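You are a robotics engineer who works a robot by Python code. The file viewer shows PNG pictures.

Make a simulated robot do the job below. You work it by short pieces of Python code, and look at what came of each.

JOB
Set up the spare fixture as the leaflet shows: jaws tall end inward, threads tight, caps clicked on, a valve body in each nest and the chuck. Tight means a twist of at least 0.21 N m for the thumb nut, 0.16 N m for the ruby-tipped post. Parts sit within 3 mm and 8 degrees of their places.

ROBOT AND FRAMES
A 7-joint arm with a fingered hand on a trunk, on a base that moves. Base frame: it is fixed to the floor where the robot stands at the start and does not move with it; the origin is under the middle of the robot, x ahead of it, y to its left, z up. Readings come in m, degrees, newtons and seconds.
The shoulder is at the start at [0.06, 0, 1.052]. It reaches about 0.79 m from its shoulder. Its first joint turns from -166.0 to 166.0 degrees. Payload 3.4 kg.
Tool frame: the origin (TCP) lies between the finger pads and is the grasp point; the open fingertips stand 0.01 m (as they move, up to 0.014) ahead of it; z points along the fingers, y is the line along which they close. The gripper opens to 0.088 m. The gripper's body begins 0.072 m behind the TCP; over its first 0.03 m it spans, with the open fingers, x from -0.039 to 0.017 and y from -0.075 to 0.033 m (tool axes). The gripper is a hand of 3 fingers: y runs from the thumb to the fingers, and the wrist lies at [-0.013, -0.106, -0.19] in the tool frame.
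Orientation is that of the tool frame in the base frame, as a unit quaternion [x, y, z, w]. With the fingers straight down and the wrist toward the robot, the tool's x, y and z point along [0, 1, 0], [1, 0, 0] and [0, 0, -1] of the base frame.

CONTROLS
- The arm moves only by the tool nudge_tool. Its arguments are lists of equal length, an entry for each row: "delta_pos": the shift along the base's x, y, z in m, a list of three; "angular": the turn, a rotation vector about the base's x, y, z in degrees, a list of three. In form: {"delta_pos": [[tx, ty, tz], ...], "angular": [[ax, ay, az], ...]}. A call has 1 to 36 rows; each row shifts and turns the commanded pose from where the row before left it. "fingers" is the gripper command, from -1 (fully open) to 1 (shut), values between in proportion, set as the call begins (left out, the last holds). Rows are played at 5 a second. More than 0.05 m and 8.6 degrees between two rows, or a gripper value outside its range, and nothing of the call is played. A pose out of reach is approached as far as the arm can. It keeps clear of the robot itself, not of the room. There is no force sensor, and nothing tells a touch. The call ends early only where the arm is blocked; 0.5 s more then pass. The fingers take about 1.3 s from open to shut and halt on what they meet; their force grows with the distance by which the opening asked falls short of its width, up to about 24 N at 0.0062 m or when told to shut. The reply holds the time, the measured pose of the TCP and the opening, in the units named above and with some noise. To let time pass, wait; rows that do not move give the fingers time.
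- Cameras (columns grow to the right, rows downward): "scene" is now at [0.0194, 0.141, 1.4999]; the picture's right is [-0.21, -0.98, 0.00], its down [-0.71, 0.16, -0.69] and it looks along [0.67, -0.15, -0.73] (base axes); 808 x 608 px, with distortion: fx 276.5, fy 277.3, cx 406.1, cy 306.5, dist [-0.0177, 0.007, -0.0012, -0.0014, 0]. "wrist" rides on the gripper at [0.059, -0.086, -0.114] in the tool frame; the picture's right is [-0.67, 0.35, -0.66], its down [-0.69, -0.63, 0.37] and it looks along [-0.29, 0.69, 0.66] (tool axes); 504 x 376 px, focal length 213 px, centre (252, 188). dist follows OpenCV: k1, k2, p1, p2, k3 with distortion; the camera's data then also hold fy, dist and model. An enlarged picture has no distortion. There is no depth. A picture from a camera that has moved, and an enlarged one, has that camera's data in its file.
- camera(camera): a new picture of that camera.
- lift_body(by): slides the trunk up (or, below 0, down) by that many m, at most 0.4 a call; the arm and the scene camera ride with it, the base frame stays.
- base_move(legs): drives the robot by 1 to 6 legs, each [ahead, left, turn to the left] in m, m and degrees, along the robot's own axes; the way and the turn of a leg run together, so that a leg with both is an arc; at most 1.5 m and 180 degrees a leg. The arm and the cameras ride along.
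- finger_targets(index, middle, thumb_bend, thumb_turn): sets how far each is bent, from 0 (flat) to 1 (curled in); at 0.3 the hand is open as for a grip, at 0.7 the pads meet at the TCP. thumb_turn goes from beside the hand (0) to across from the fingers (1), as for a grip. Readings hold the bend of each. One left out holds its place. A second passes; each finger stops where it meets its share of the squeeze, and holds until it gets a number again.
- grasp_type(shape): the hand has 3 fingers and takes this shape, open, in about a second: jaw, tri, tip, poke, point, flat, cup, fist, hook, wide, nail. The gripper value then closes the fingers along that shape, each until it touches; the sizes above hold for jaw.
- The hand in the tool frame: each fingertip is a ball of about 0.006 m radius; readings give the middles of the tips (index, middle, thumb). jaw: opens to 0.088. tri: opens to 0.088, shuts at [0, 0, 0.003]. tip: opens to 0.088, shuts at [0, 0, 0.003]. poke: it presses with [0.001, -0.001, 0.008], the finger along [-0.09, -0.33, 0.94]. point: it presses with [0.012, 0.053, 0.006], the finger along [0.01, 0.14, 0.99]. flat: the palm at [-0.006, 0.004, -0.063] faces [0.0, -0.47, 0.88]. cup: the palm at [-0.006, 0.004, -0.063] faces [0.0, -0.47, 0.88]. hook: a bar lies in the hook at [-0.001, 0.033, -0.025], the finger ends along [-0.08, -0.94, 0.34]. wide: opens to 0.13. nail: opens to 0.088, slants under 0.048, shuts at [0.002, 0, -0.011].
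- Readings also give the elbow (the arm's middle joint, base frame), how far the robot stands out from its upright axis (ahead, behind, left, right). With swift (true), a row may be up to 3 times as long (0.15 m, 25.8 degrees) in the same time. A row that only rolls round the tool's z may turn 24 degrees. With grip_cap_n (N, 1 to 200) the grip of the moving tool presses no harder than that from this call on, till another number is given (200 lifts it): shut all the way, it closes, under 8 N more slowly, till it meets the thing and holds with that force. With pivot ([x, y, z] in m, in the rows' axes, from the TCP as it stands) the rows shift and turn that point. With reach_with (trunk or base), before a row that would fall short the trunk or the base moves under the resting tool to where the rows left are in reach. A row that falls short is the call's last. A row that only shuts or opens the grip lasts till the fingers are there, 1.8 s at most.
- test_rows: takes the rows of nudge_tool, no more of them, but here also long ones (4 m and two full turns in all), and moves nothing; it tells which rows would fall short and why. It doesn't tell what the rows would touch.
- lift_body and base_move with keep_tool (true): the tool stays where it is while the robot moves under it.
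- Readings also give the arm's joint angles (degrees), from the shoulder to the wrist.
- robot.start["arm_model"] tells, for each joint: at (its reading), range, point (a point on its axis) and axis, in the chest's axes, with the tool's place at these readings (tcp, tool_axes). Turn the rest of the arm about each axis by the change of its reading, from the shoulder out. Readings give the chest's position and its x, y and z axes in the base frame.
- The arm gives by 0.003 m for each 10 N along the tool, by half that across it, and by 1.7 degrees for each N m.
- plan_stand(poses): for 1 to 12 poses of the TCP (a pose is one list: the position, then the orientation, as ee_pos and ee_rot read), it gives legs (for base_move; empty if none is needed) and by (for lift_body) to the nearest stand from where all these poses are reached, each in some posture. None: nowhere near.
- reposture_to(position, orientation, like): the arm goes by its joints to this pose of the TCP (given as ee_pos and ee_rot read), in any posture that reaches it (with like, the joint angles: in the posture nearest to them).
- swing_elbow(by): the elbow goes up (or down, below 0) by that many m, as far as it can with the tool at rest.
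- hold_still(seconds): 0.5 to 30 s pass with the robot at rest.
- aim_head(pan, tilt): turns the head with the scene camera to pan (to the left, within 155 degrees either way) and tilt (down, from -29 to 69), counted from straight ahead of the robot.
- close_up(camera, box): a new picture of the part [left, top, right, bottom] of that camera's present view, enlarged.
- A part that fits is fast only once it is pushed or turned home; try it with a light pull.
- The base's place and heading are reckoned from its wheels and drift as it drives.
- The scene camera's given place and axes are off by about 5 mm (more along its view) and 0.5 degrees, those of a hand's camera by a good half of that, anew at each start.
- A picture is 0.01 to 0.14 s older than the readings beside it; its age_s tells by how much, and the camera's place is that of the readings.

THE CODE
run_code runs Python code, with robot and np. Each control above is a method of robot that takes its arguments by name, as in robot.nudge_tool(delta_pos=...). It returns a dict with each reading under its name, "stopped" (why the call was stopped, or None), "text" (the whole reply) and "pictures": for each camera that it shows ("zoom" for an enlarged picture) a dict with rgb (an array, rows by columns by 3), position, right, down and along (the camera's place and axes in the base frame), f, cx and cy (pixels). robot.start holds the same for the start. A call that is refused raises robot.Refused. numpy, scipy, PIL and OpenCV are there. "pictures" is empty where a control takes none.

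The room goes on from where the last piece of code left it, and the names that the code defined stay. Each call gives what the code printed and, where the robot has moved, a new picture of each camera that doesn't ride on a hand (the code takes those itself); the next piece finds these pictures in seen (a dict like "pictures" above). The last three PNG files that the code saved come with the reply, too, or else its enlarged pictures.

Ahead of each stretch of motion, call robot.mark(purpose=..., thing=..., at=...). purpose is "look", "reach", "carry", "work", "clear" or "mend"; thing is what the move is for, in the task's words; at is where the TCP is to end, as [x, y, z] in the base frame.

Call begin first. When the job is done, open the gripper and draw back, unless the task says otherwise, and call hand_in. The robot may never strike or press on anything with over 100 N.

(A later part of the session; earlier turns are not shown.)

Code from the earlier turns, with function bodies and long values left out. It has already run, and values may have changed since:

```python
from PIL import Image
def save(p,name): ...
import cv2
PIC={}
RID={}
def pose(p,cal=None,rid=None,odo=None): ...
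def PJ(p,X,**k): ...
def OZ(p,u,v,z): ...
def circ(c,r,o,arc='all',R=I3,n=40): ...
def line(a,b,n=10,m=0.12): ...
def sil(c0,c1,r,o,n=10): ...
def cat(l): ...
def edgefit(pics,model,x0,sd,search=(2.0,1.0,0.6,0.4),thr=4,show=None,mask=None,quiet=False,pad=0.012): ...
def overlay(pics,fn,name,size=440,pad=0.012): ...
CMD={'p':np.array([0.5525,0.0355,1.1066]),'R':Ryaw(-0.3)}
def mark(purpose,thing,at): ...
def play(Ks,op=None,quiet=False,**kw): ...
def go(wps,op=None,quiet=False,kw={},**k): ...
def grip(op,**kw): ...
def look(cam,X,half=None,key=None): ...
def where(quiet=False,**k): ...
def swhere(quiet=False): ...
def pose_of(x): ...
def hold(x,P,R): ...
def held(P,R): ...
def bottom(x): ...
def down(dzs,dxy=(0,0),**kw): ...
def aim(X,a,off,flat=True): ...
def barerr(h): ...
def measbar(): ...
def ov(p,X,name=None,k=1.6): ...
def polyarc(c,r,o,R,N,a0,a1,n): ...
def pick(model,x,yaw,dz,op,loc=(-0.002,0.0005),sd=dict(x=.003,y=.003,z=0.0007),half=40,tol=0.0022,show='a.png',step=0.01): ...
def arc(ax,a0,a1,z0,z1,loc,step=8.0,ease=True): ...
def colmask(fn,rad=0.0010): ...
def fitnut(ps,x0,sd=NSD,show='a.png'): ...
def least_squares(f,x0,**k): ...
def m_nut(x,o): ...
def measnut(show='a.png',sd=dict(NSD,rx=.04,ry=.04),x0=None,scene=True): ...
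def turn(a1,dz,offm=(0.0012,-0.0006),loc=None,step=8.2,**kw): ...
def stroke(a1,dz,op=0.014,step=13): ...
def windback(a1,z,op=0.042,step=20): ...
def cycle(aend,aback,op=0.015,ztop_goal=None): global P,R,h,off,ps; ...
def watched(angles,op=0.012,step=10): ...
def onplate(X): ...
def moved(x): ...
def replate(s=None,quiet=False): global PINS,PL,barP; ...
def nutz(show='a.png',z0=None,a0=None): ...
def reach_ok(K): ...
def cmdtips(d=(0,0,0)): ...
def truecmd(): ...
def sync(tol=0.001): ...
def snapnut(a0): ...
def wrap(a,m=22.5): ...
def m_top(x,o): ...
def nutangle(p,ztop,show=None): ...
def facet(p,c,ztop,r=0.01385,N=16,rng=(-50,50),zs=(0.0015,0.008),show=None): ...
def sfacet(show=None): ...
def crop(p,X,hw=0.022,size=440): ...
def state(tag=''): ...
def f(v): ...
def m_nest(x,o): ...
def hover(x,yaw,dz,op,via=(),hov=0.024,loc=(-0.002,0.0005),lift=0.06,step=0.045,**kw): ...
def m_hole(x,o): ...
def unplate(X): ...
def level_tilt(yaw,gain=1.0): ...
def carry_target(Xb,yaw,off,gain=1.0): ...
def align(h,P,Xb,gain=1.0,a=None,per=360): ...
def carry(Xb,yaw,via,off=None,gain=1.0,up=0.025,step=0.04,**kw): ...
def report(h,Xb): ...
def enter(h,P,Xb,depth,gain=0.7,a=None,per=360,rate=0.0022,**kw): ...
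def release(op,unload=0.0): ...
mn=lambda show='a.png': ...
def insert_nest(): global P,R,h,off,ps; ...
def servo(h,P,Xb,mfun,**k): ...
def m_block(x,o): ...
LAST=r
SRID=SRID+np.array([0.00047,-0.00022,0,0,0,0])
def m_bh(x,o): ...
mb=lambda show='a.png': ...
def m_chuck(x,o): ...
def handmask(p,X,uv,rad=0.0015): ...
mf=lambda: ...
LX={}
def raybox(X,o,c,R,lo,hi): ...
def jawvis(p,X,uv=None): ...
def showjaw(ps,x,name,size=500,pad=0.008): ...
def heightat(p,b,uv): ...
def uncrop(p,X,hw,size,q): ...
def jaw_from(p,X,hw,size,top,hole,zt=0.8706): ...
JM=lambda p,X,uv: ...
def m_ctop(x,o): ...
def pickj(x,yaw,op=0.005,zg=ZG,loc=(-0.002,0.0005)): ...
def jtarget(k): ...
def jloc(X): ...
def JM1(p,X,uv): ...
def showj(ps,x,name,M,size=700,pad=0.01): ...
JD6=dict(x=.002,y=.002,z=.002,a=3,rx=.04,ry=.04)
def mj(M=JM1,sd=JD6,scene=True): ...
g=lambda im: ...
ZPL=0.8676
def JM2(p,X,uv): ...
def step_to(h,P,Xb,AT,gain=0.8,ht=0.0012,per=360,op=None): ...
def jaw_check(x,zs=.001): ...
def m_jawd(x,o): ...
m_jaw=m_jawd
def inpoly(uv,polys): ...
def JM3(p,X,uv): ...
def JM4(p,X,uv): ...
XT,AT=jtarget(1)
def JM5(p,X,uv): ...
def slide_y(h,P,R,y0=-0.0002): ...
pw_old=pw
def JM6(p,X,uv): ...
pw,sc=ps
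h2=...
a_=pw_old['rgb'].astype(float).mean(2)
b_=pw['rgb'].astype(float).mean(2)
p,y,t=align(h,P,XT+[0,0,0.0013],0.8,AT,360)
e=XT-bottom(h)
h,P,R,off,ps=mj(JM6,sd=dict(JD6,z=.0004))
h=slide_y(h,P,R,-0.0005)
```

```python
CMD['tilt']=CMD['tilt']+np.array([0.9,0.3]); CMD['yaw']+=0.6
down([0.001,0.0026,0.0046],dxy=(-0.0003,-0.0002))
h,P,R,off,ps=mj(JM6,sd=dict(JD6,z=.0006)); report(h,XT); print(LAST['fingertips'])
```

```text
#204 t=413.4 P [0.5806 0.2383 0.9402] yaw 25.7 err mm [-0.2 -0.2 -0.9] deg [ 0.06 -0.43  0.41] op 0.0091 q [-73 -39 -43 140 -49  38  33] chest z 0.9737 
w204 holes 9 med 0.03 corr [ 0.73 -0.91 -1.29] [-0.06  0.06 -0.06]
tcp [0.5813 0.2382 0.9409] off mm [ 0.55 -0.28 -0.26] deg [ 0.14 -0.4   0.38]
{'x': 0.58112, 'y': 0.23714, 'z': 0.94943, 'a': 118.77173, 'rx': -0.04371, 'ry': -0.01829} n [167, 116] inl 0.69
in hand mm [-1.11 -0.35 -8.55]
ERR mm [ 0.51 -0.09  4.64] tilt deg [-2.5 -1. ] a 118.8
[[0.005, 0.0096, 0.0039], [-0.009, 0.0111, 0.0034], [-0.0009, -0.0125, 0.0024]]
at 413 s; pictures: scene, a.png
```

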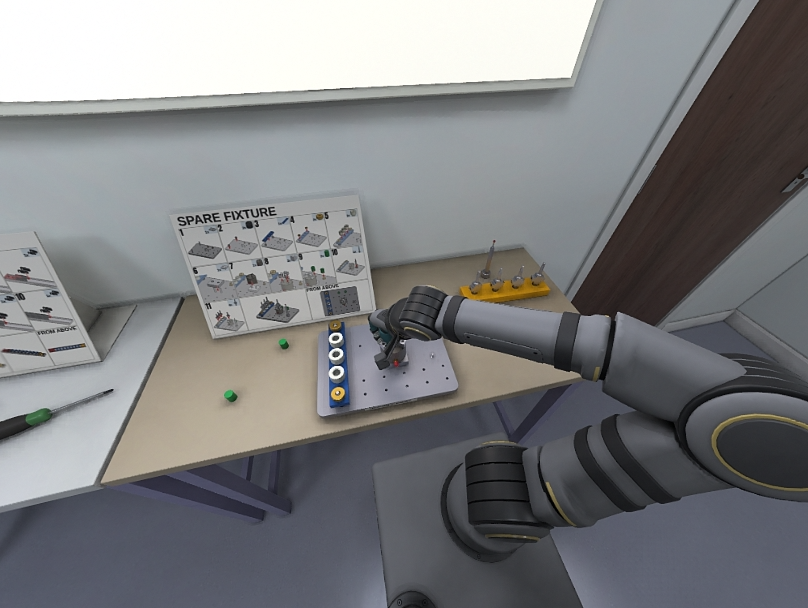

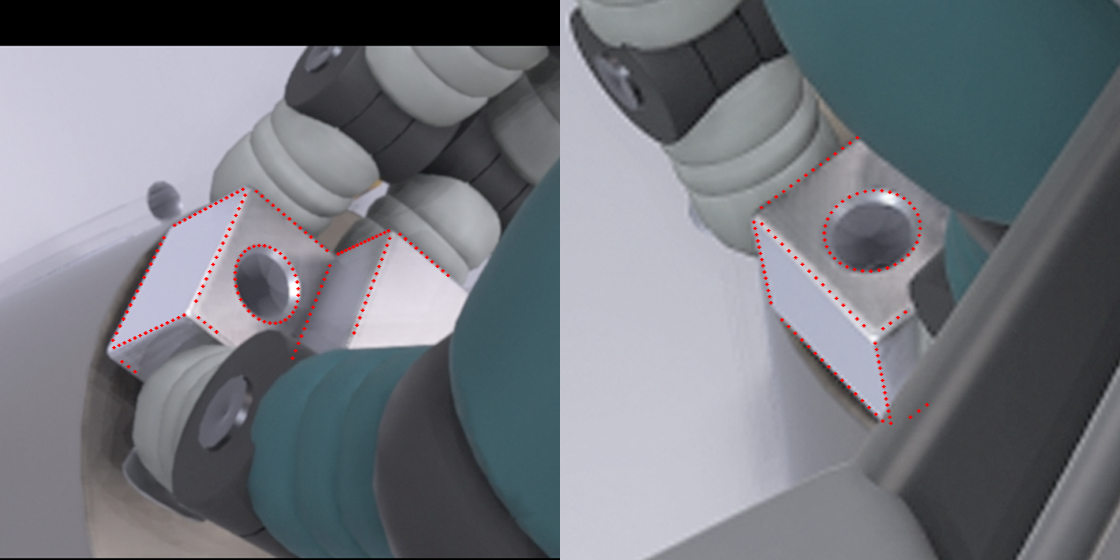

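```python
mark('work','jaw',[XT[0],XT[1],0.935])
CMD['tilt']=CMD['tilt']+np.array([1.0,0.4])
down([0.0025,0.005,0.007])
h,P,R,off,ps=mj(JM6,sd=dict(JD6,z=.0006)); report(h,[XT[0],XT[1],0.9235]); print(LAST['fingertips'])
sA=look('scene',[0.69,0.47,0.862],half=12,key='sCapA'); RID[sA['rid']]=SRID.copy()
sB=look('scene',[0.572,0.57,0.862],half=12,key='sCapB'); RID[sB['rid']]=SRID.copy()
Image.fromarray(np.hstack([sA['rgb'][:600],sB['rgb'][:600]])).save('b.png'); save(PIC['sN165'],'c.png')
```

```text
#205 t=414.7 P [0.5826 0.2391 0.9343] yaw 25.7 err mm [1.9 0.6 0.2] deg [ 0.11 -0.41  0.4 ] op 0.0113 q [-74 -39 -45 140 -49  36  32] chest z 0.9737 
w205 holes 7 med 0.02 corr [ 1.15  0.24 -0.44] [ 0.06 -0.   -0.01]
tcp [0.5823 0.2379 0.9343] off mm [ 1.58 -0.57  0.19] deg [ 0.19 -0.27  0.35]
{'x': 0.5815, 'y': 0.23614, 'z': 0.94525, 'a': 118.70404, 'rx': 0.00777, 'ry': 0.01324} n [168, 117] inl 0.72
in hand mm [ -1.3   -1.17 -10.96]
ERR mm [ 0.77 -0.17 -1.05] tilt deg [0.4 0.8] a 118.7
[[0.005, 0.0096, 0.0039], [-0.009, 0.0111, 0.0034], [0.0006, -0.0143, 0.0023]]
at 415 s; pictures: scene, a.png, b.png, c.png
```

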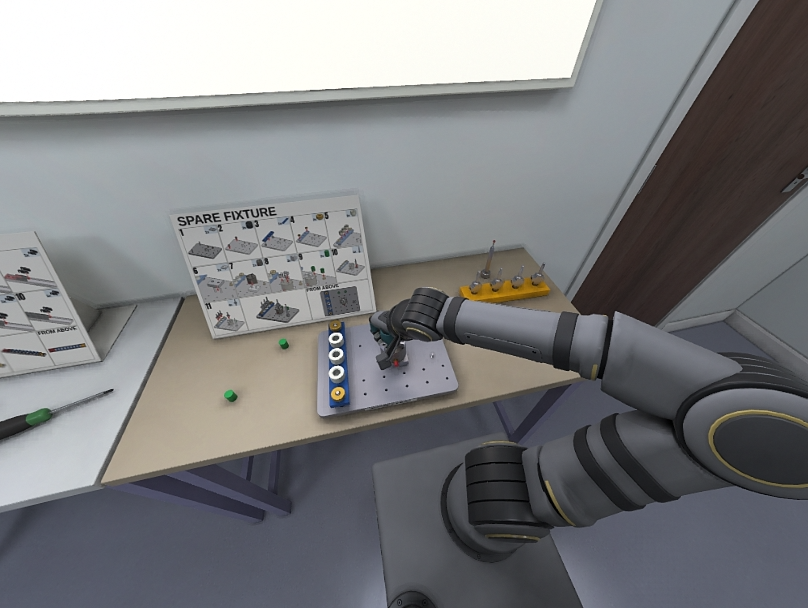

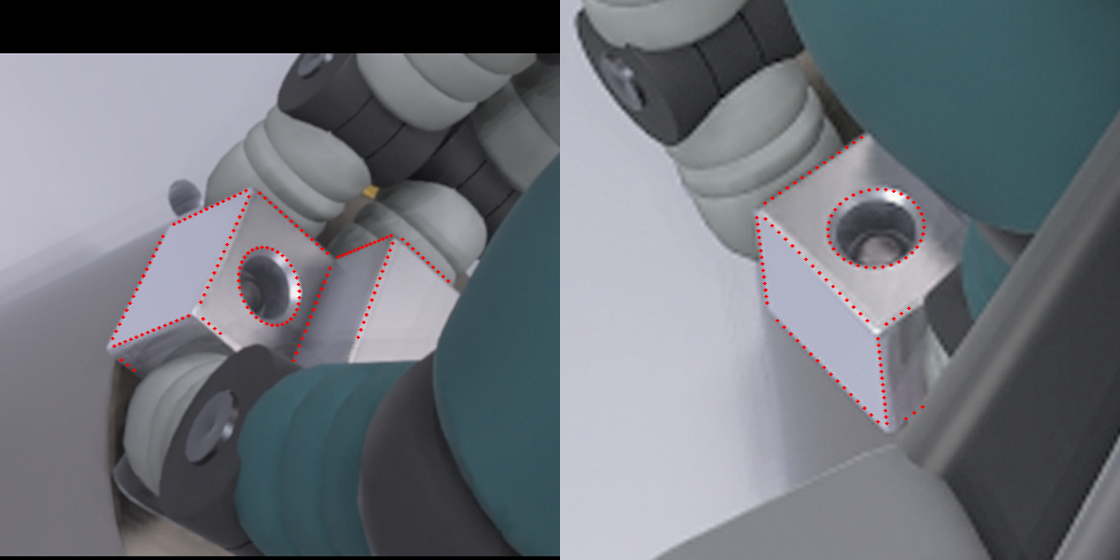

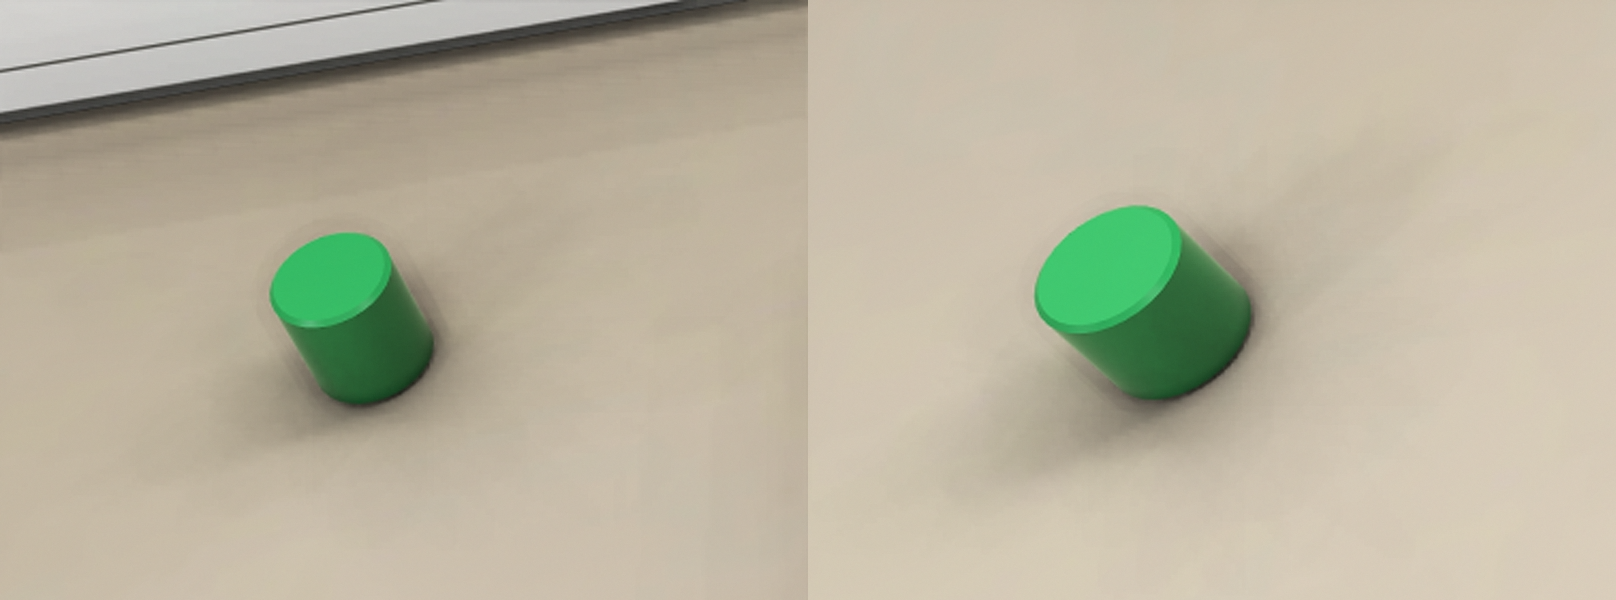

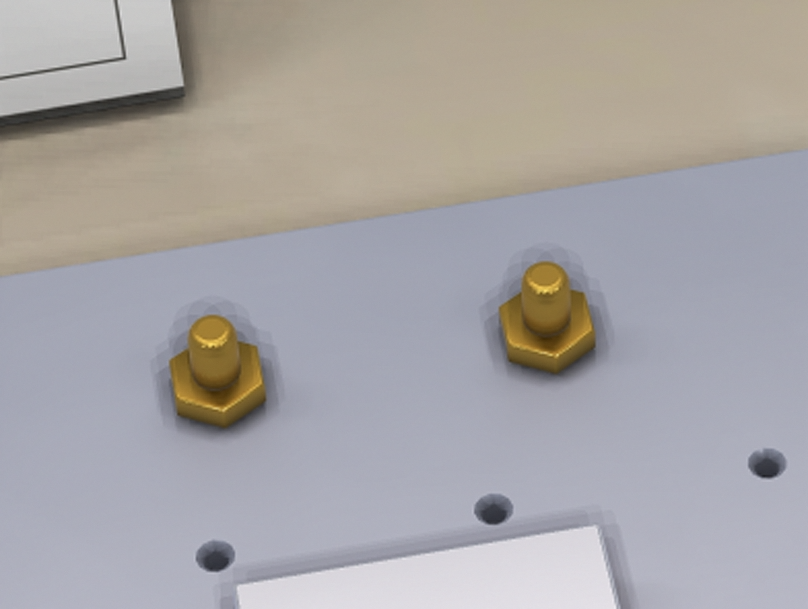

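```python
def m_cap(x,o):
    c,R=pose_of(x); z=R[:,2]; ch=x['ch']
    return cat([circ(c,x['r']-ch,o,(130,230),R,30),circ(c-z*ch,x['r'],o,(-80,80),R,36),sil(c-z*x['h'],c-z*ch,x['r'],o,16),circ(c-z*x['h'],x['r'],o,(-75,75),R,36)])
CAPS=[]
for p,tq,bq in((sA,(331,278),(362,405)),(sB,(1107-808,267),(1170-808,400))):
    t=OZ(p,*tq,0.8705); x=dict(x=t[0],y=t[1],z=0.8705,r=0.0088,h=0.0205,ch=0.0008)
    def mm(x,o): return m_cap(dict(x,h=x['z']-0.85),o)
    x=edgefit([p],mm,x,dict(x=.002,y=.002,z=.002,r=.001),search=(2,1,.6,.4)); x['h']=x['z']-0.85; CAPS.append(x)
    overlay([p],lambda o:m_cap(x,o)[0],'a.png' if p is sA else 'b.png')
def m_nip(x,o):
    c=np.array([x['x'],x['y'],x['z']]); l=[circ(c,x['r']-x['ch'],o,(120,240),n=20),sil([x['x'],x['y'],x['zb']],c-[0,0,x['ch']],x['r'],o,12),circ([x['x'],x['y'],x['zb']],x['r'],o,(-60,60),n=16)]
    V=[np.array([x['x']+x['R']*np.cos(np.radians(x['a']+60*k)),x['y']+x['R']*np.sin(np.radians(x['a']+60*k)),x['zb']]) for k in range(7)]
    for k in range(6):
        nrm=np.array([np.cos(np.radians(x.get('a0',x['a'])+60*k+30)),np.sin(np.radians(x.get('a0',x['a'])+60*k+30)),0]); d=o-np.array([x['x0'],x['y0'],0]); d[2]=0; cs=nrm@d/np.linalg.norm(d)
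        if cs>-0.75: l.append(line(V[k],V[k+1],6))
        if cs>0.2: l.append(line(np.r_[V[k][:2],ZPL],np.r_[V[k+1][:2],ZPL],6))
    return cat(l)
pN=PIC['sN165']; NIP=[]
ws=[PIC[k] for k in('w166','w167','w169','w170','w177','w202','w158','w159')]
for q in((212,331),(544,277)):
    t=OZ(pN,*q,0.8845); x=dict(x=t[0],y=t[1],x0=t[0],y0=t[1],z=0.8845,zb=0.8725,r=0.004,ch=0.001,R=0.0085,a=-1,a0=-1)
    x=edgefit([pN],m_nip,x,dict(x=.002,y=.002,z=.002,zb=.002,r=.0005,R=.001,a=3),search=(2,1,.6,.4)); NIP.append(x)
overlay([pN],lambda o:np.vstack([m_nip(x,o)[0] for x in NIP]),'c.png',size=900,pad=.005)
print([ [np.round(PJ(w,[x['x'],x['y'],x['z']])) for x in NIP] for w in ws])
```

```text
{'x': 0.69005, 'y': 0.47711, 'z': 0.87214, 'r': 0.00883} n [83] inl 0.78
{'x': 0.57461, 'y': 0.57865, 'z': 0.87201, 'r': 0.00884} n [83] inl 0.71
{'x': 0.66958, 'y': 0.24308, 'z': 0.88337, 'zb': 0.87222, 'r': 0.00401, 'R': 0.00838, 'a': -0.61724} n [78] inl 0.88
{'x': 0.66842, 'y': 0.18801, 'z': 0.88328, 'zb': 0.87222, 'r': 0.00406, 'R': 0.00839, 'a': 0.00749} n [78] inl 0.83
[[array([271., 286.]), array([242., 341.])], [array([267., 288.]), array([237., 344.])], [array([272., 288.]), array([243., 344.])], [array([279., 287.]), array([251., 346.])], [array([255., 213.]), array([273., 255.])], [array([250., 210.]), array([270., 252.])], [array([291., 266.]), array([276., 328.])], [array([295., 266.]), array([281., 329.])]]
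at 415 s; pictures: a.png, b.png, c.png
```

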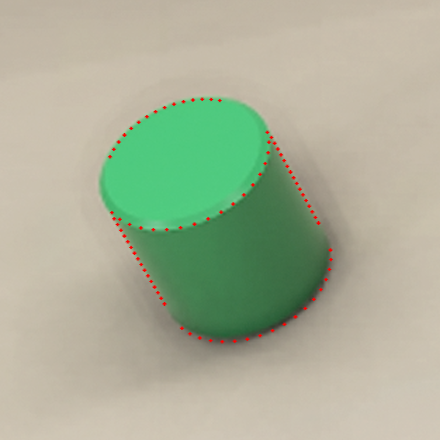

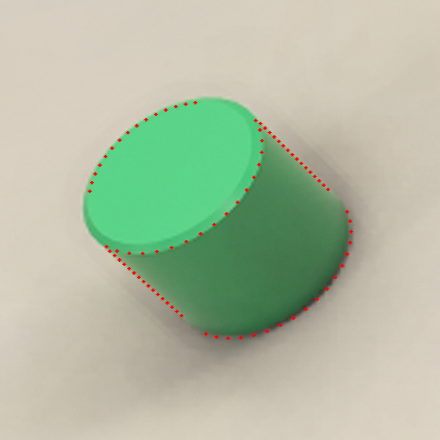

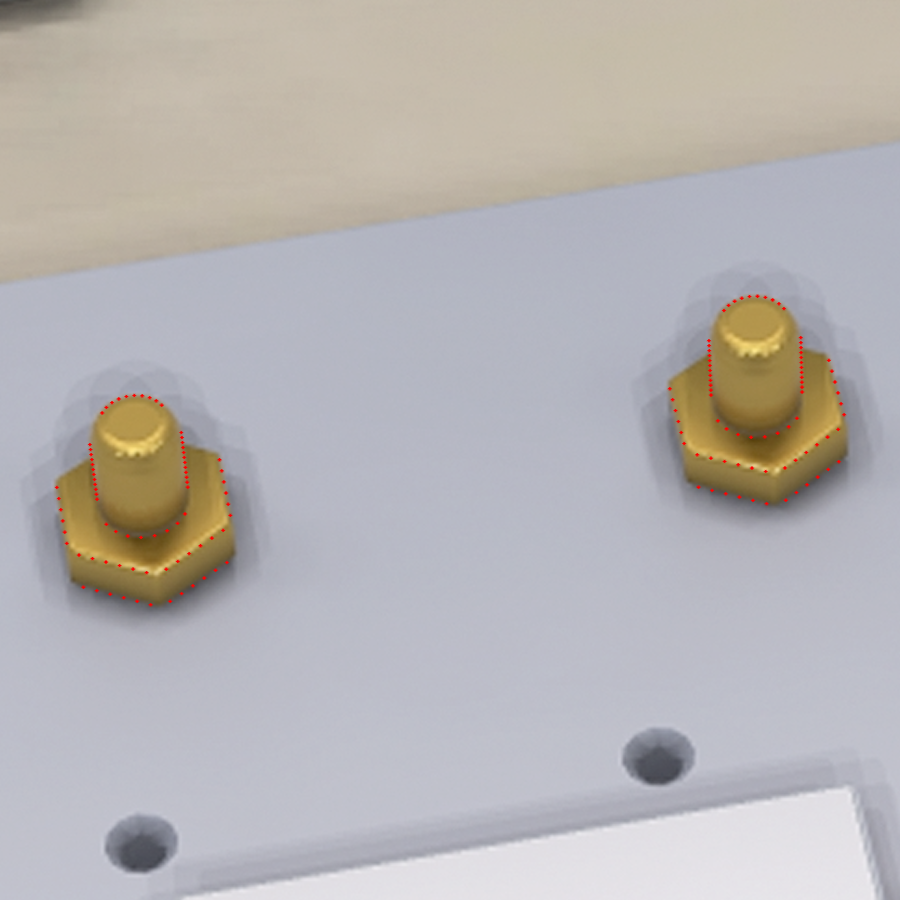

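```python
for x in CAPS: x.update(z=0.8721,h=0.0221,r=0.00883)
mark('clear','jaw',[0.581,0.238,0.968])
release(0.028,unload=0.001)
cA=CAPS[0]; ZC=0.8668
mark('reach','green cap',[cA['x'],cA['y'],ZC])
p0=CMD['p'].copy()
tg=hover(cA,72,ZC-cA['z'],0.036,via=[(p0+[-0.001,0.002,0.034],CMD['yaw'],CMD['tilt']),([0.63,0.35,0.965],50,np.zeros(2))],hov=0.022,loc=(-0.001,0.0005),lift=0.06)
if tg is not None:
    P,R,off=where(); pw=look('wrist',[cA['x'],cA['y'],0.862],half=36); sc=look('scene',[cA['x'],cA['y'],0.862],half=14); RID[sc['rid']]=SRID.copy()
    green=lambda a:(a[...,1]>a[...,0]*1.35+8)&(a[...,1]>a[...,2]*1.2+5)
    GM=colmask(green,0.0012)
    x2=edgefit([pw],m_cap,cA,dict(x=.003,y=.003,z=.0004),search=(3,2,1,.5),mask=GM); overlay([pw,sc],lambda o:m_cap(x2,o)[0],'a.png',pad=.015)
    s=look('scene',[0.61,0.22,0.90],half=35); save(s,'c.png')
```

```text
#206 t=415.7 P [0.5815 0.2384 0.9348] yaw 25.7 err mm [ 0.7 -0.1 -0.3] deg [ 0.2  -0.19  0.41] op 0.0261 q [-73 -39 -45 140 -49  36  32] chest z 0.9736 
#207 t=419.7 P [0.6883 0.4778 0.8862] yaw 72.1 err mm [ 0.4 -0.2 -2.3] deg [0.11 0.   0.05] op 0.0337 q [-50  34 -24  83  53  46 -70] chest z 0.973 
synced by [ 0.3  0.4 -1. ]
no holes w207
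tcp [0.6879 0.4775 0.8858] off mm [-0.33 -0.88 -1.7 ] deg [ 0.23 -0.    0.15]
{'x': 0.69057, 'y': 0.47827, 'z': 0.87028} n [69] inl 0.71
at 420 s; pictures: scene, a.png, c.png
```

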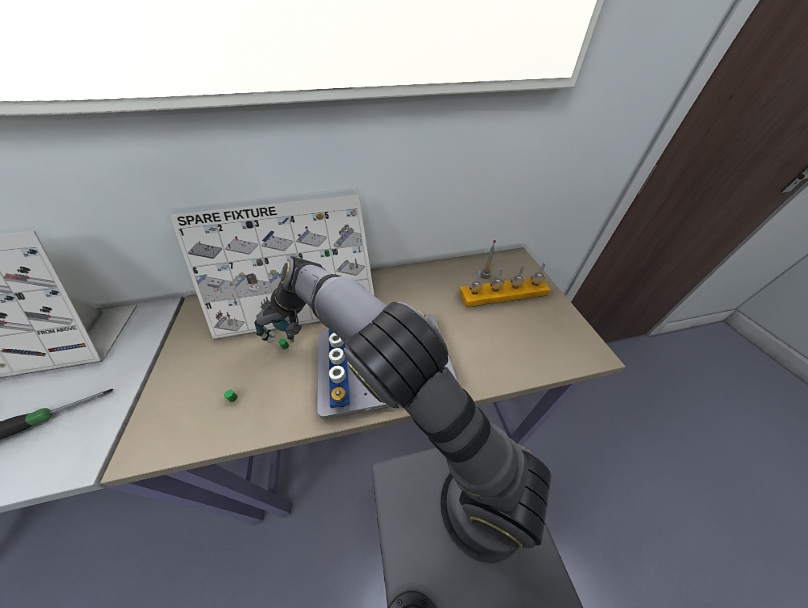

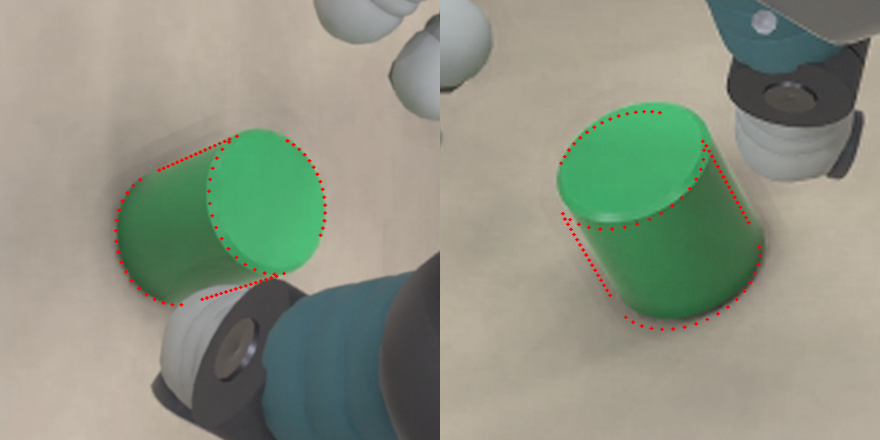

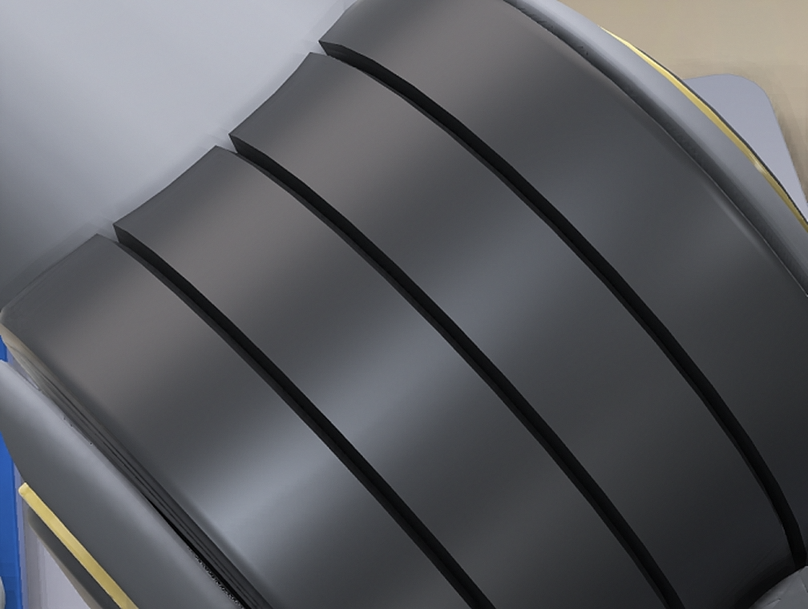

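```python
def cap_check(x,zn):
    P,R,off=where(); p=look('wrist',P,half=36); x2=edgefit([p],m_cap,x,dict(x=.003,y=.003,z=.0003),search=(3,2,1,.5),mask=GM); overlay([p],lambda o:m_cap(x2,o)[0],'a.png',pad=.015)
    l=R.T@(pose_of(x2)[0]-P); l=l+np.array([0.059,-0.086,-0.108])/0.108*(l[2]-zn); print('loc',l*1e3); return x2,l
go([(np.array([CMD['p'][0],CMD['p'][1],0.8662]),CMD['yaw'])],step=0.01)
x2,l=cap_check(cA,-0.0068)
if -0.003<l[0]<0.0012 and abs(l[1])<0.0025:
    grip(0.011); print(LAST['fingertips'])
    P,R,off=where(True); p=look('wrist',P,half=31.5); sc=look('scene',P,half=12); RID[sc['rid']]=SRID.copy()
    h=edgefit([p],m_cap,dict(x2,rx=0,ry=0),dict(x=.003,y=.003,z=.0003,rx=.02,ry=.02),search=(3,2,1,.5),mask=GM); hold(h,P,R); overlay([p,sc],lambda o:m_cap(h,o)[0],'b.png',pad=.012,size=600)
```

```text
#208 t=420.8 P [0.6885 0.4777 0.8664] yaw 72.0 err mm [ 0.3 -0.6  0.2] deg [0.23 0.12 0.05] op 0.0337 q [-49  35 -22  84  54  44 -73] chest z 0.973 
no holes w208
tcp [0.6887 0.4778 0.8661] off mm [ 0.52 -0.6  -0.1 ] deg [0.22 0.04 0.2 ]
{'x': 0.69055, 'y': 0.47851, 'z': 0.87094} n [67] inl 0.66
loc [-0.443 -0.277 -6.8  ]
#209 t=422.9 P [0.6886 0.4776 0.8664] yaw 72.0 err mm [ 0.4 -0.7  0.2] deg [0.23 0.12 0.05] op 0.0134 q [-49  35 -22  84  54  44 -73] chest z 0.973 
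[[0.0048, 0.011, 0.003], [-0.0095, 0.0117, 0.0025], [0.0011, -0.0118, 0.0018]]
{'x': 0.69198, 'y': 0.4803, 'z': 0.8707, 'rx': -0.03374, 'ry': 0.01644} n [52] inl 0.96
in hand mm [-2.25  3.44 -4.56]
at 423 s; pictures: scene, a.png, b.png
```

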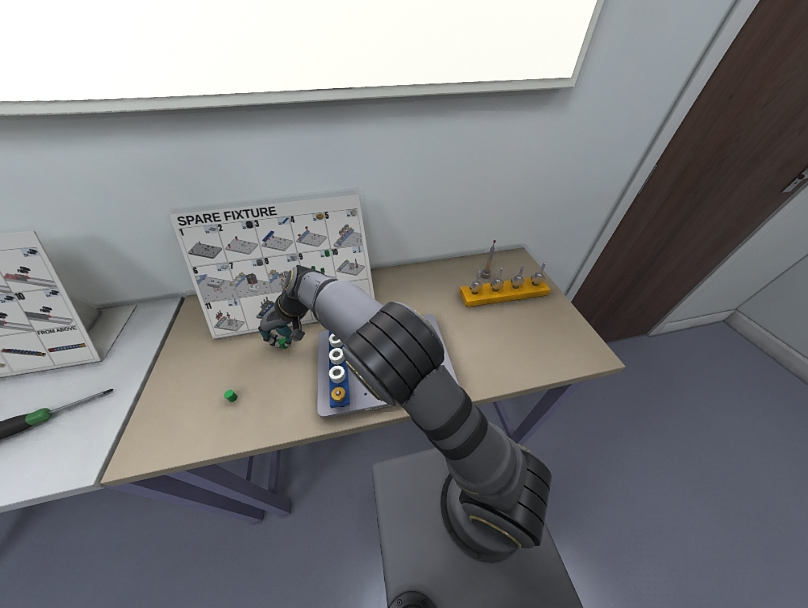

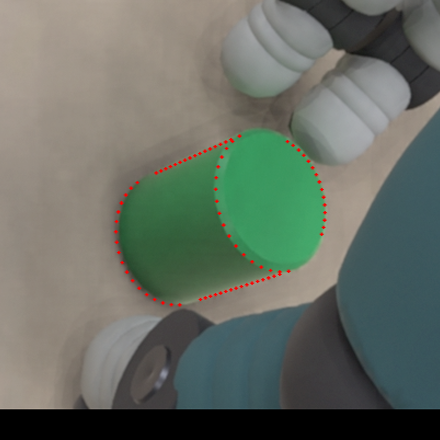

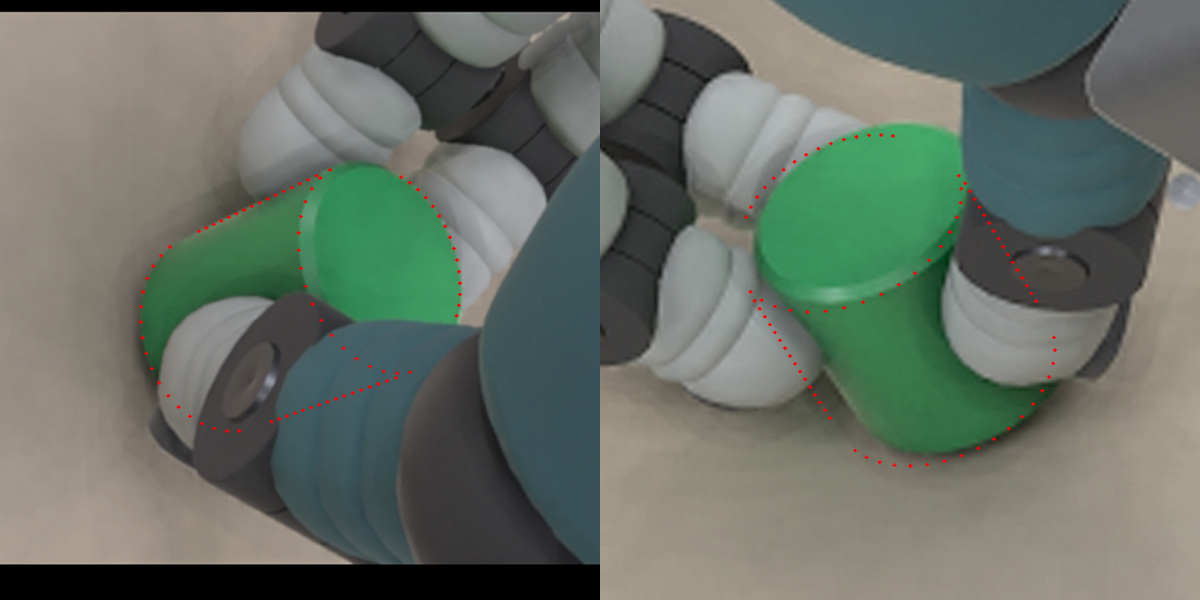

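```python
h2=edgefit([p,sc],m_cap,h,dict(x=.003,y=.003,z=.002,rx=.02,ry=.02),search=(2,1,.5),mask=GM); hold(dict(h2,rx=0,ry=0),P,R)
NT=[np.array([x['x'],x['y'],0.8833]) for x in NIP]; XT=NT[0]
mark('carry','green cap',[XT[0],XT[1],0.889])
p0=CMD['p'].copy()
tg=carry(XT+[0,0,0.005],88,[(p0+[-0.002,-0.012,0.055],CMD['yaw']+1),([0.68,0.39,0.948],78),([0.674,0.29,0.948],84)],gain=0,up=0.018,step=0.04)
if tg is not None:
    print(LAST['fingertips'])
    P,R,off=where(); s=swhere(); save(s,'b.png')
    pw=look('wrist',P-[0,0,0.01],half=40); sc=look('scene',P-[0,0,0.01],half=14); 
    h=held(P,R); overlay([pw,sc],lambda o:np.vstack([m_cap(h,o)[0],m_nip(NIP[0],o)[0]]),'a.png',pad=.008,size=700)
```

```text
{'x': 0.69155, 'y': 0.47977, 'z': 0.8713, 'rx': -0.01739, 'ry': 0.01081} n [51, 46] inl 0.62
in hand mm [-2.    2.8  -5.16]
#210 t=425.3 P [0.6667 0.2406 0.905 ] yaw 88.2 err mm [ 0.3 -0.9  0.1] deg [0.23 0.03 0.18] op 0.0134 q [ -30   19  -33  102   51   71 -111] chest z 0.9732 
[[0.005, 0.0114, 0.0036], [-0.0099, 0.0121, 0.0031], [0.0001, -0.0119, 0.0015]]
w210 holes 3 med 0.04 corr [ 0.91 -1.04  0.12] [-0.03 -0.   -0.02]
tcp [0.6675 0.2391 0.905 ] off mm [ 1.06 -2.29  0.03] deg [0.34 0.06 0.2 ]
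s210 holes 11 med 0.03 corr [ 0.11 -0.29  0.25] [0.   0.01 0.01]
at 425 s; pictures: scene, b.png, a.png
```

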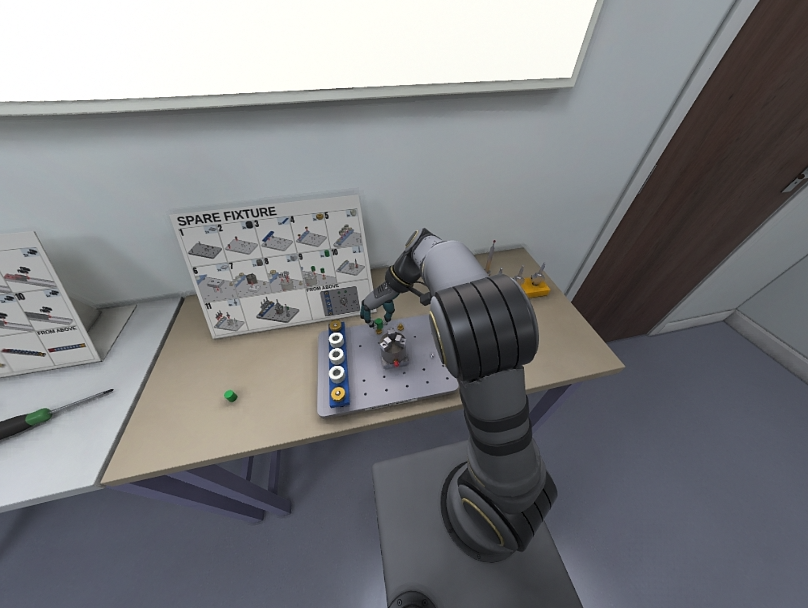

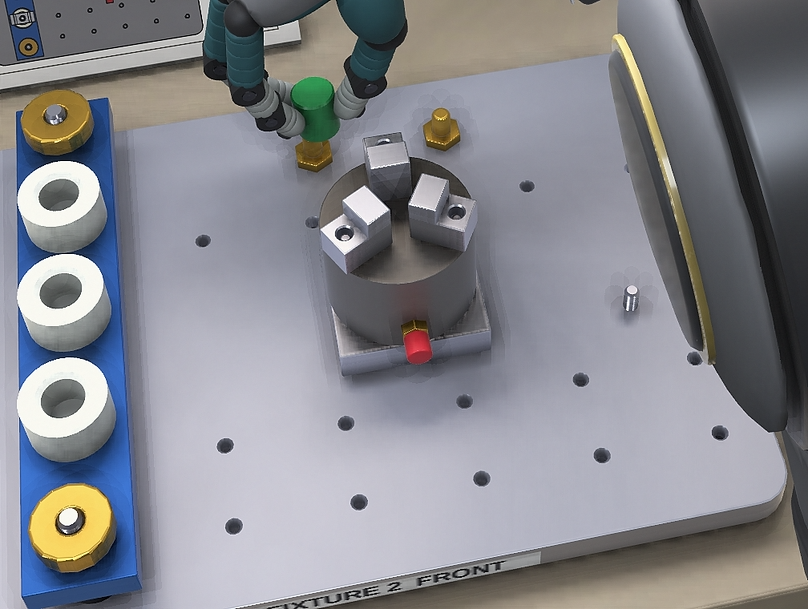

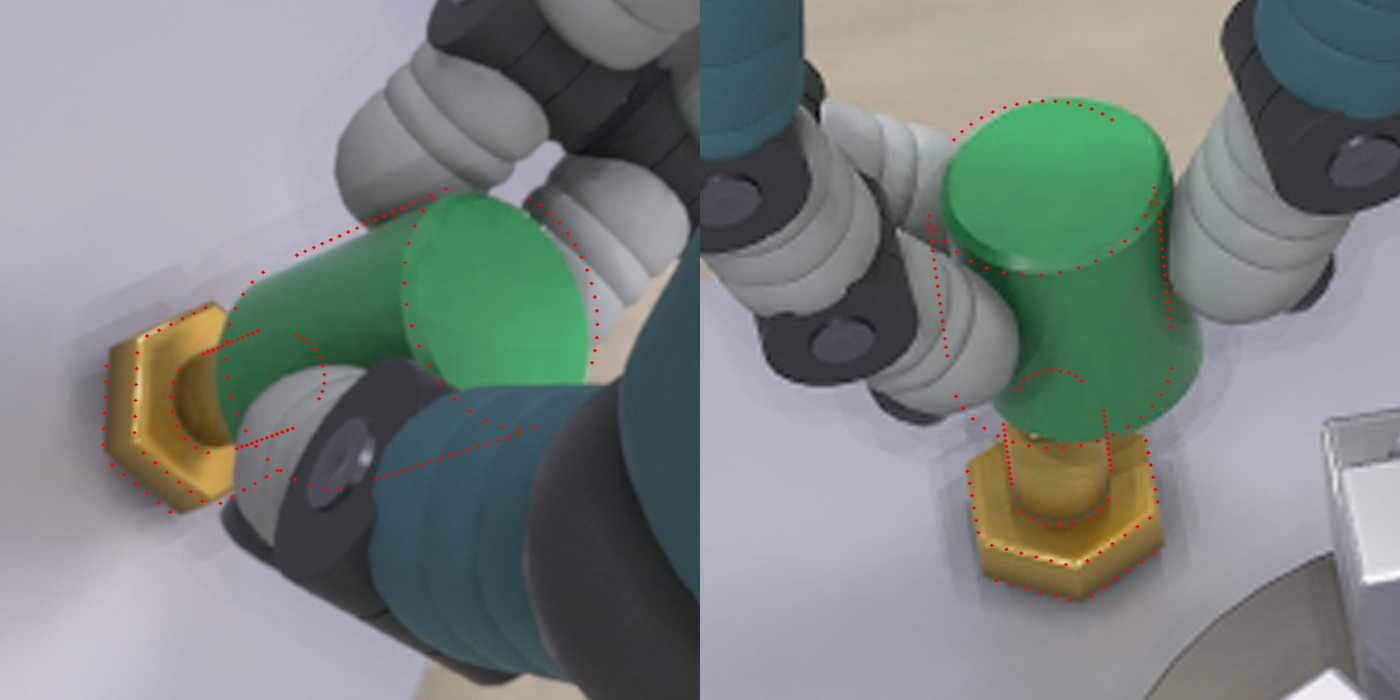

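```python
def GI(p,X,uv,d=0.0007):
    g=green(p['rgb'].astype(float)); c=uv.mean(0); n=uv-c; n/=np.linalg.norm(n,axis=1)[:,None]
    k=d*p['f']/np.linalg.norm(X.mean(0)-pose(p)[0]); ok=np.ones(len(uv),bool)
    for f in(1,2):
        i=np.clip(np.round(uv-n*k*f).astype(int),0,[g.shape[1]-1,g.shape[0]-1]); ok&=g[i[:,1],i[:,0]]
    return ok
brass=lambda a:(a[...,0]>a[...,2]*1.6+10)&(a[...,1]>a[...,2]*1.3+5)&(a[...,0]>a[...,1])
BM=colmask(brass,0.0004)
CD=dict(x=.003,y=.003,z=.002,rx=.05,ry=.05)
def mcap(k,shape=False):
    P,R,off=where(); swhere(True); pw=look('wrist',P-[0,0,0.008],half=36); sc=look('scene',P-[0,0,0.008],half=12)
    h=edgefit([pw,sc],m_cap,held(P,R),CD,search=(2.5,1.5,1),mask=GM,quiet=True)
    h=edgefit([pw,sc],m_cap,h,dict(CD,**(dict(r=.0003,h=.0005,ch=.0003) if shape else {})),search=(.7,.5,.3),mask=GI); hold(h,P,R)
    for p in(pw,sc):
        n=edgefit([p],m_nip,NIP[k],dict(x=.001,y=.001),search=(1,.6,.4),mask=BM,quiet=True); print(p['cam'],'nipple d mm',np.round([(n['x']-NIP[k]['x'])*1e3,(n['y']-NIP[k]['y'])*1e3],2))
    overlay([pw,sc],lambda o:np.vstack([m_cap(h,o)[0],m_nip(NIP[k],o)[0]]),'a.png',pad=.006,size=600); return h,P,R,off,[pw,sc]
h,P,R,off,ps=mcap(0,True); report(h,XT)
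```

```text
w210 holes 3 med 0.04 corr [ 0.92 -1.04  0.13] [-0.03  0.   -0.02]
tcp [0.6675 0.2391 0.905 ] off mm [ 1.06 -2.3   0.03] deg [0.34 0.06 0.2 ]
{'x': 0.66966, 'y': 0.24063, 'z': 0.90955, 'r': 0.00894, 'h': 0.02061, 'ch': 0.00033, 'rx': -0.0515, 'ry': 0.03535} n [38, 51] inl 0.91
in hand mm [-2.09  1.6  -4.58]
wrist nipple d mm [-0.13  0.38]
scene nipple d mm [-0.07  0.06]
ERR mm [ 0.65  3.51 -5.68] tilt deg [-3.  2.] a 16.0
at 425 s; pictures: a.png
```

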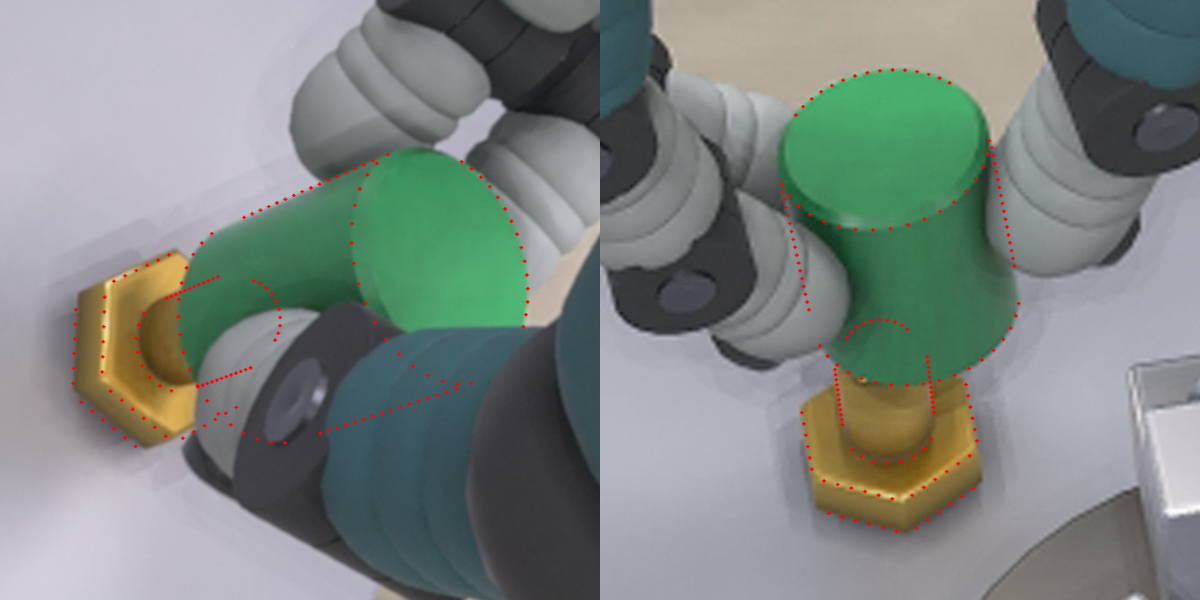

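```python
step_to(h,P,XT,None,gain=0.8,ht=0.0024)
h,P,R,off,ps=mcap(0); report(h,XT); print(LAST['fingertips'])
```

```text
align d mm [ 0.2   2.85 -3.36] tilt [ 2.36 -1.62] dyaw 0.00
#211 t=426.6 P [0.6673 0.242  0.903 ] yaw 88.2 err mm [ 0.6 -2.3  1.4] deg [0.09 0.02 0.16] op 0.0126 q [ -29   19  -32  104   54   70 -114] chest z 0.9732 
w211 holes 3 med 0.03 corr [0.87 0.09 0.81] [ 0.01  0.03 -0.04]
tcp [0.6679 0.2418 0.9024] off mm [ 1.25 -2.51  0.87] deg [0.07 0.02 0.28]
{'x': 0.66963, 'y': 0.24332, 'z': 0.90728, 'rx': -0.0186, 'ry': -0.02873} n [34, 49] inl 0.94
in hand mm [-1.81  1.81 -4.72]
wrist nipple d mm [-0.14  0.42]
scene nipple d mm [-0.08  0.06]
ERR mm [-0.65  0.14 -3.38] tilt deg [-1.1 -1.6] a 16.1
[[0.0048, 0.0111, 0.0029], [-0.0099, 0.0121, 0.0031], [0.0008, -0.0118, 0.0023]]
at 427 s; pictures: scene, a.png
```

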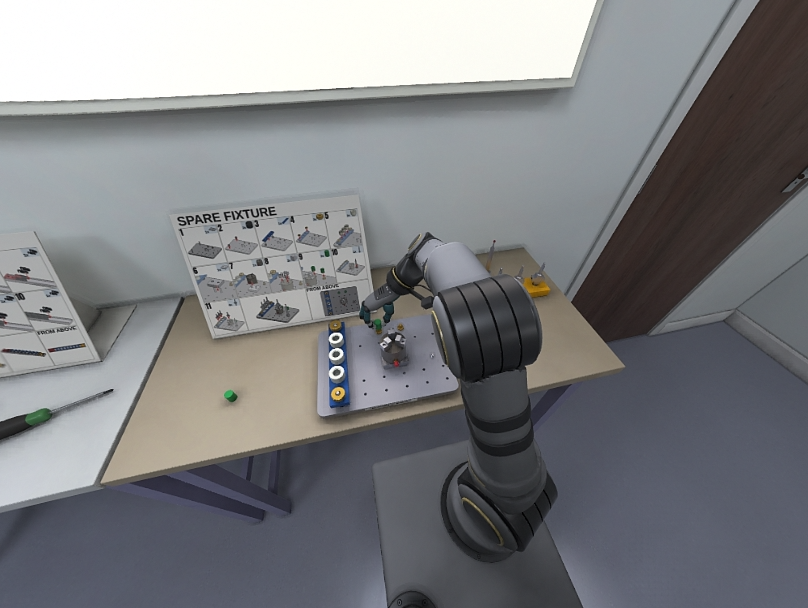

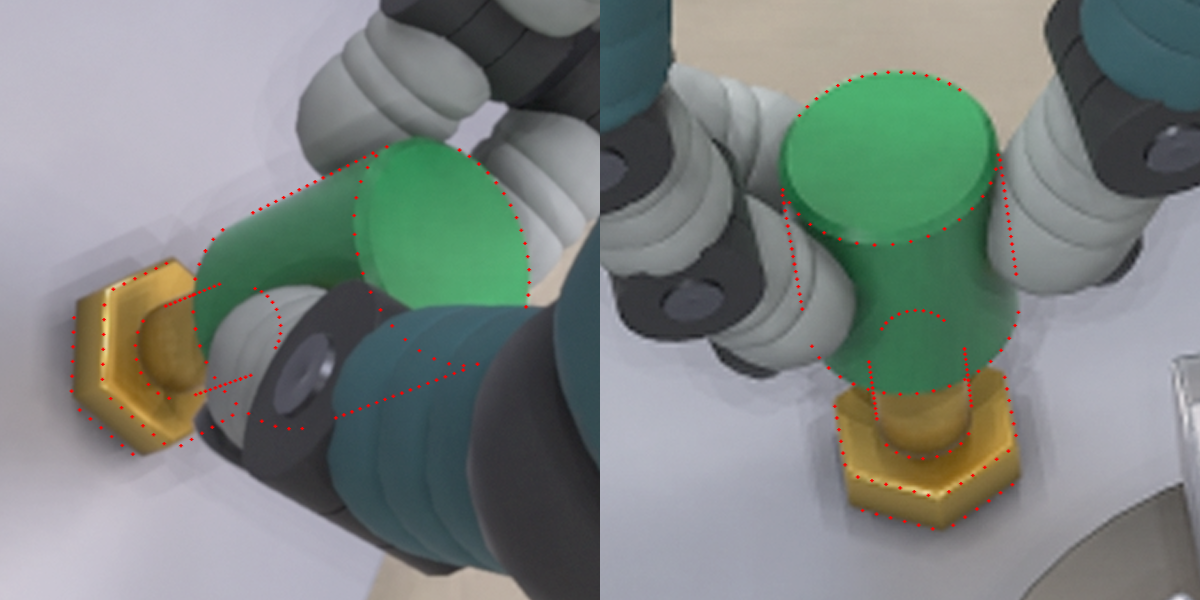

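```python
CMD['tilt']=CMD['tilt']+np.array([0.7,1.0])
down([0.0012,0.003,0.0055,0.008],dxy=(-0.00025,-0.0001))
h,P,R,off,ps=mcap(0); report(h,XT); print(LAST['fingertips'])
```

```text
#212 t=427.8 P [0.6661 0.2429 0.8944] yaw 88.2 err mm [-0.3 -1.3  0.8] deg [ 0.06 -0.06  0.16] op 0.0128 q [ -28   20  -32  104   55   71 -115] chest z 0.9732 
w212 holes 3 med 0.03 corr [-0.73 -0.26  0.33] [-0.03  0.05  0.06]
tcp [0.6673 0.2428 0.8942] off mm [ 0.93 -1.33  0.67] deg [ 0.07 -0.09  0.24]
{'x': 0.66939, 'y': 0.24382, 'z': 0.89902, 'rx': -0.0125, 'ry': 0.00586} n [35, 49] inl 0.95
in hand mm [-2.08  1.3  -4.69]
wrist nipple d mm [-0.21  0.42]
scene nipple d mm [-0.04  0.09]
ERR mm [ 0.31 -0.48  4.88] tilt deg [-0.7  0.3] a 16.1
[[0.0048, 0.0111, 0.0029], [-0.0099, 0.0121, 0.0031], [0.0, -0.0117, 0.002]]
at 428 s; pictures: scene, a.png
```

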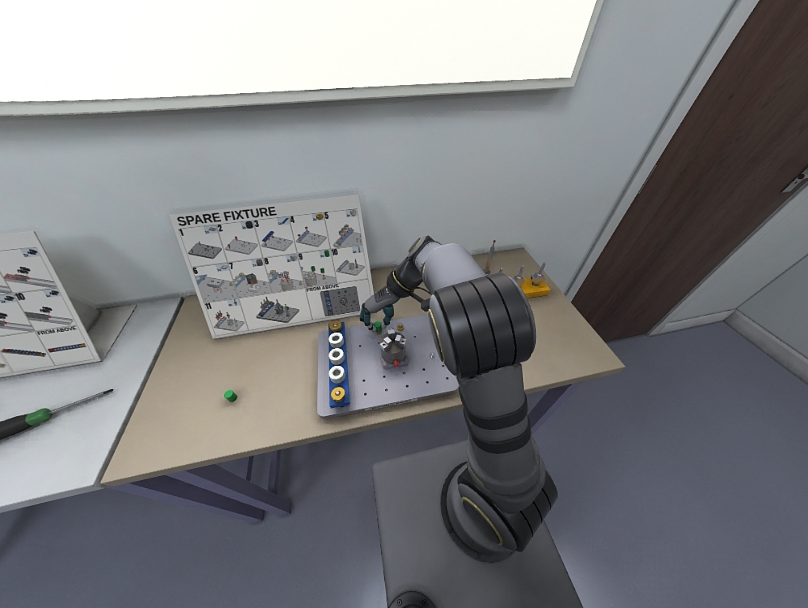

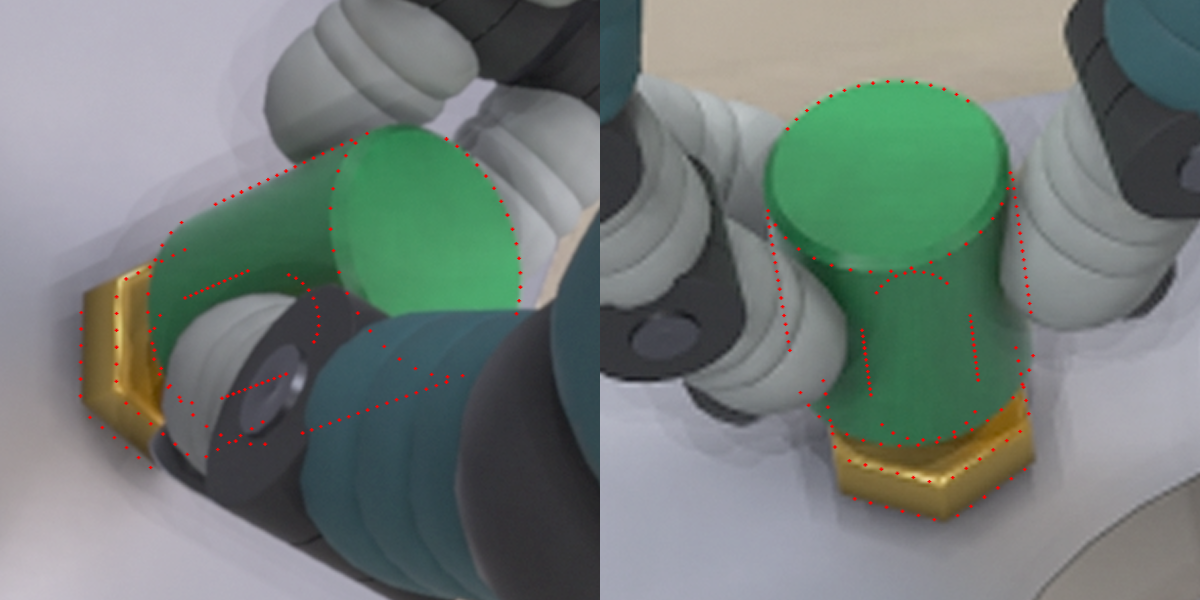

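```python
mark('work','green cap',[XT[0],XT[1],0.887])
down([0.003,0.006,0.0085,0.0105],dxy=(0.0002,-0.0003))
h,P,R,off,ps=mcap(0); report(h,[XT[0],XT[1],0.8722]); print(LAST['fingertips'])
```

```text
#213 t=429.2 P [0.6673 0.2438 0.888 ] yaw 88.3 err mm [ 0.7 -0.1  4.9] deg [ 0.1  -0.29  0.27] op 0.0142 q [ -28   21  -31  104   56   70 -117] chest z 0.9711 
w213 holes 2 med 0.00 corr [0.62 0.28 0.28] [ 0.02 -0.01 -0.04]
tcp [0.6674 0.2428 0.8874] off mm [ 0.76 -1.06  4.36] deg [ 0.18 -0.33  0.28]
{'x': 0.66908, 'y': 0.24321, 'z': 0.89451, 'rx': 0.00086, 'ry': -0.00094} n [38, 49] inl 0.94
in hand mm [-1.82  0.85 -7.01]
wrist nipple d mm [0. 0.]
scene nipple d mm [ 0.07 -0.02]
ERR mm [ 0.47 -0.15 -1.7 ] tilt deg [ 0.  -0.1] a 16.1
[[0.0052, 0.0105, 0.0022], [-0.0098, 0.0105, 0.0024], [0.0007, -0.0131, 0.0021]]
at 429 s; pictures: scene, a.png
```

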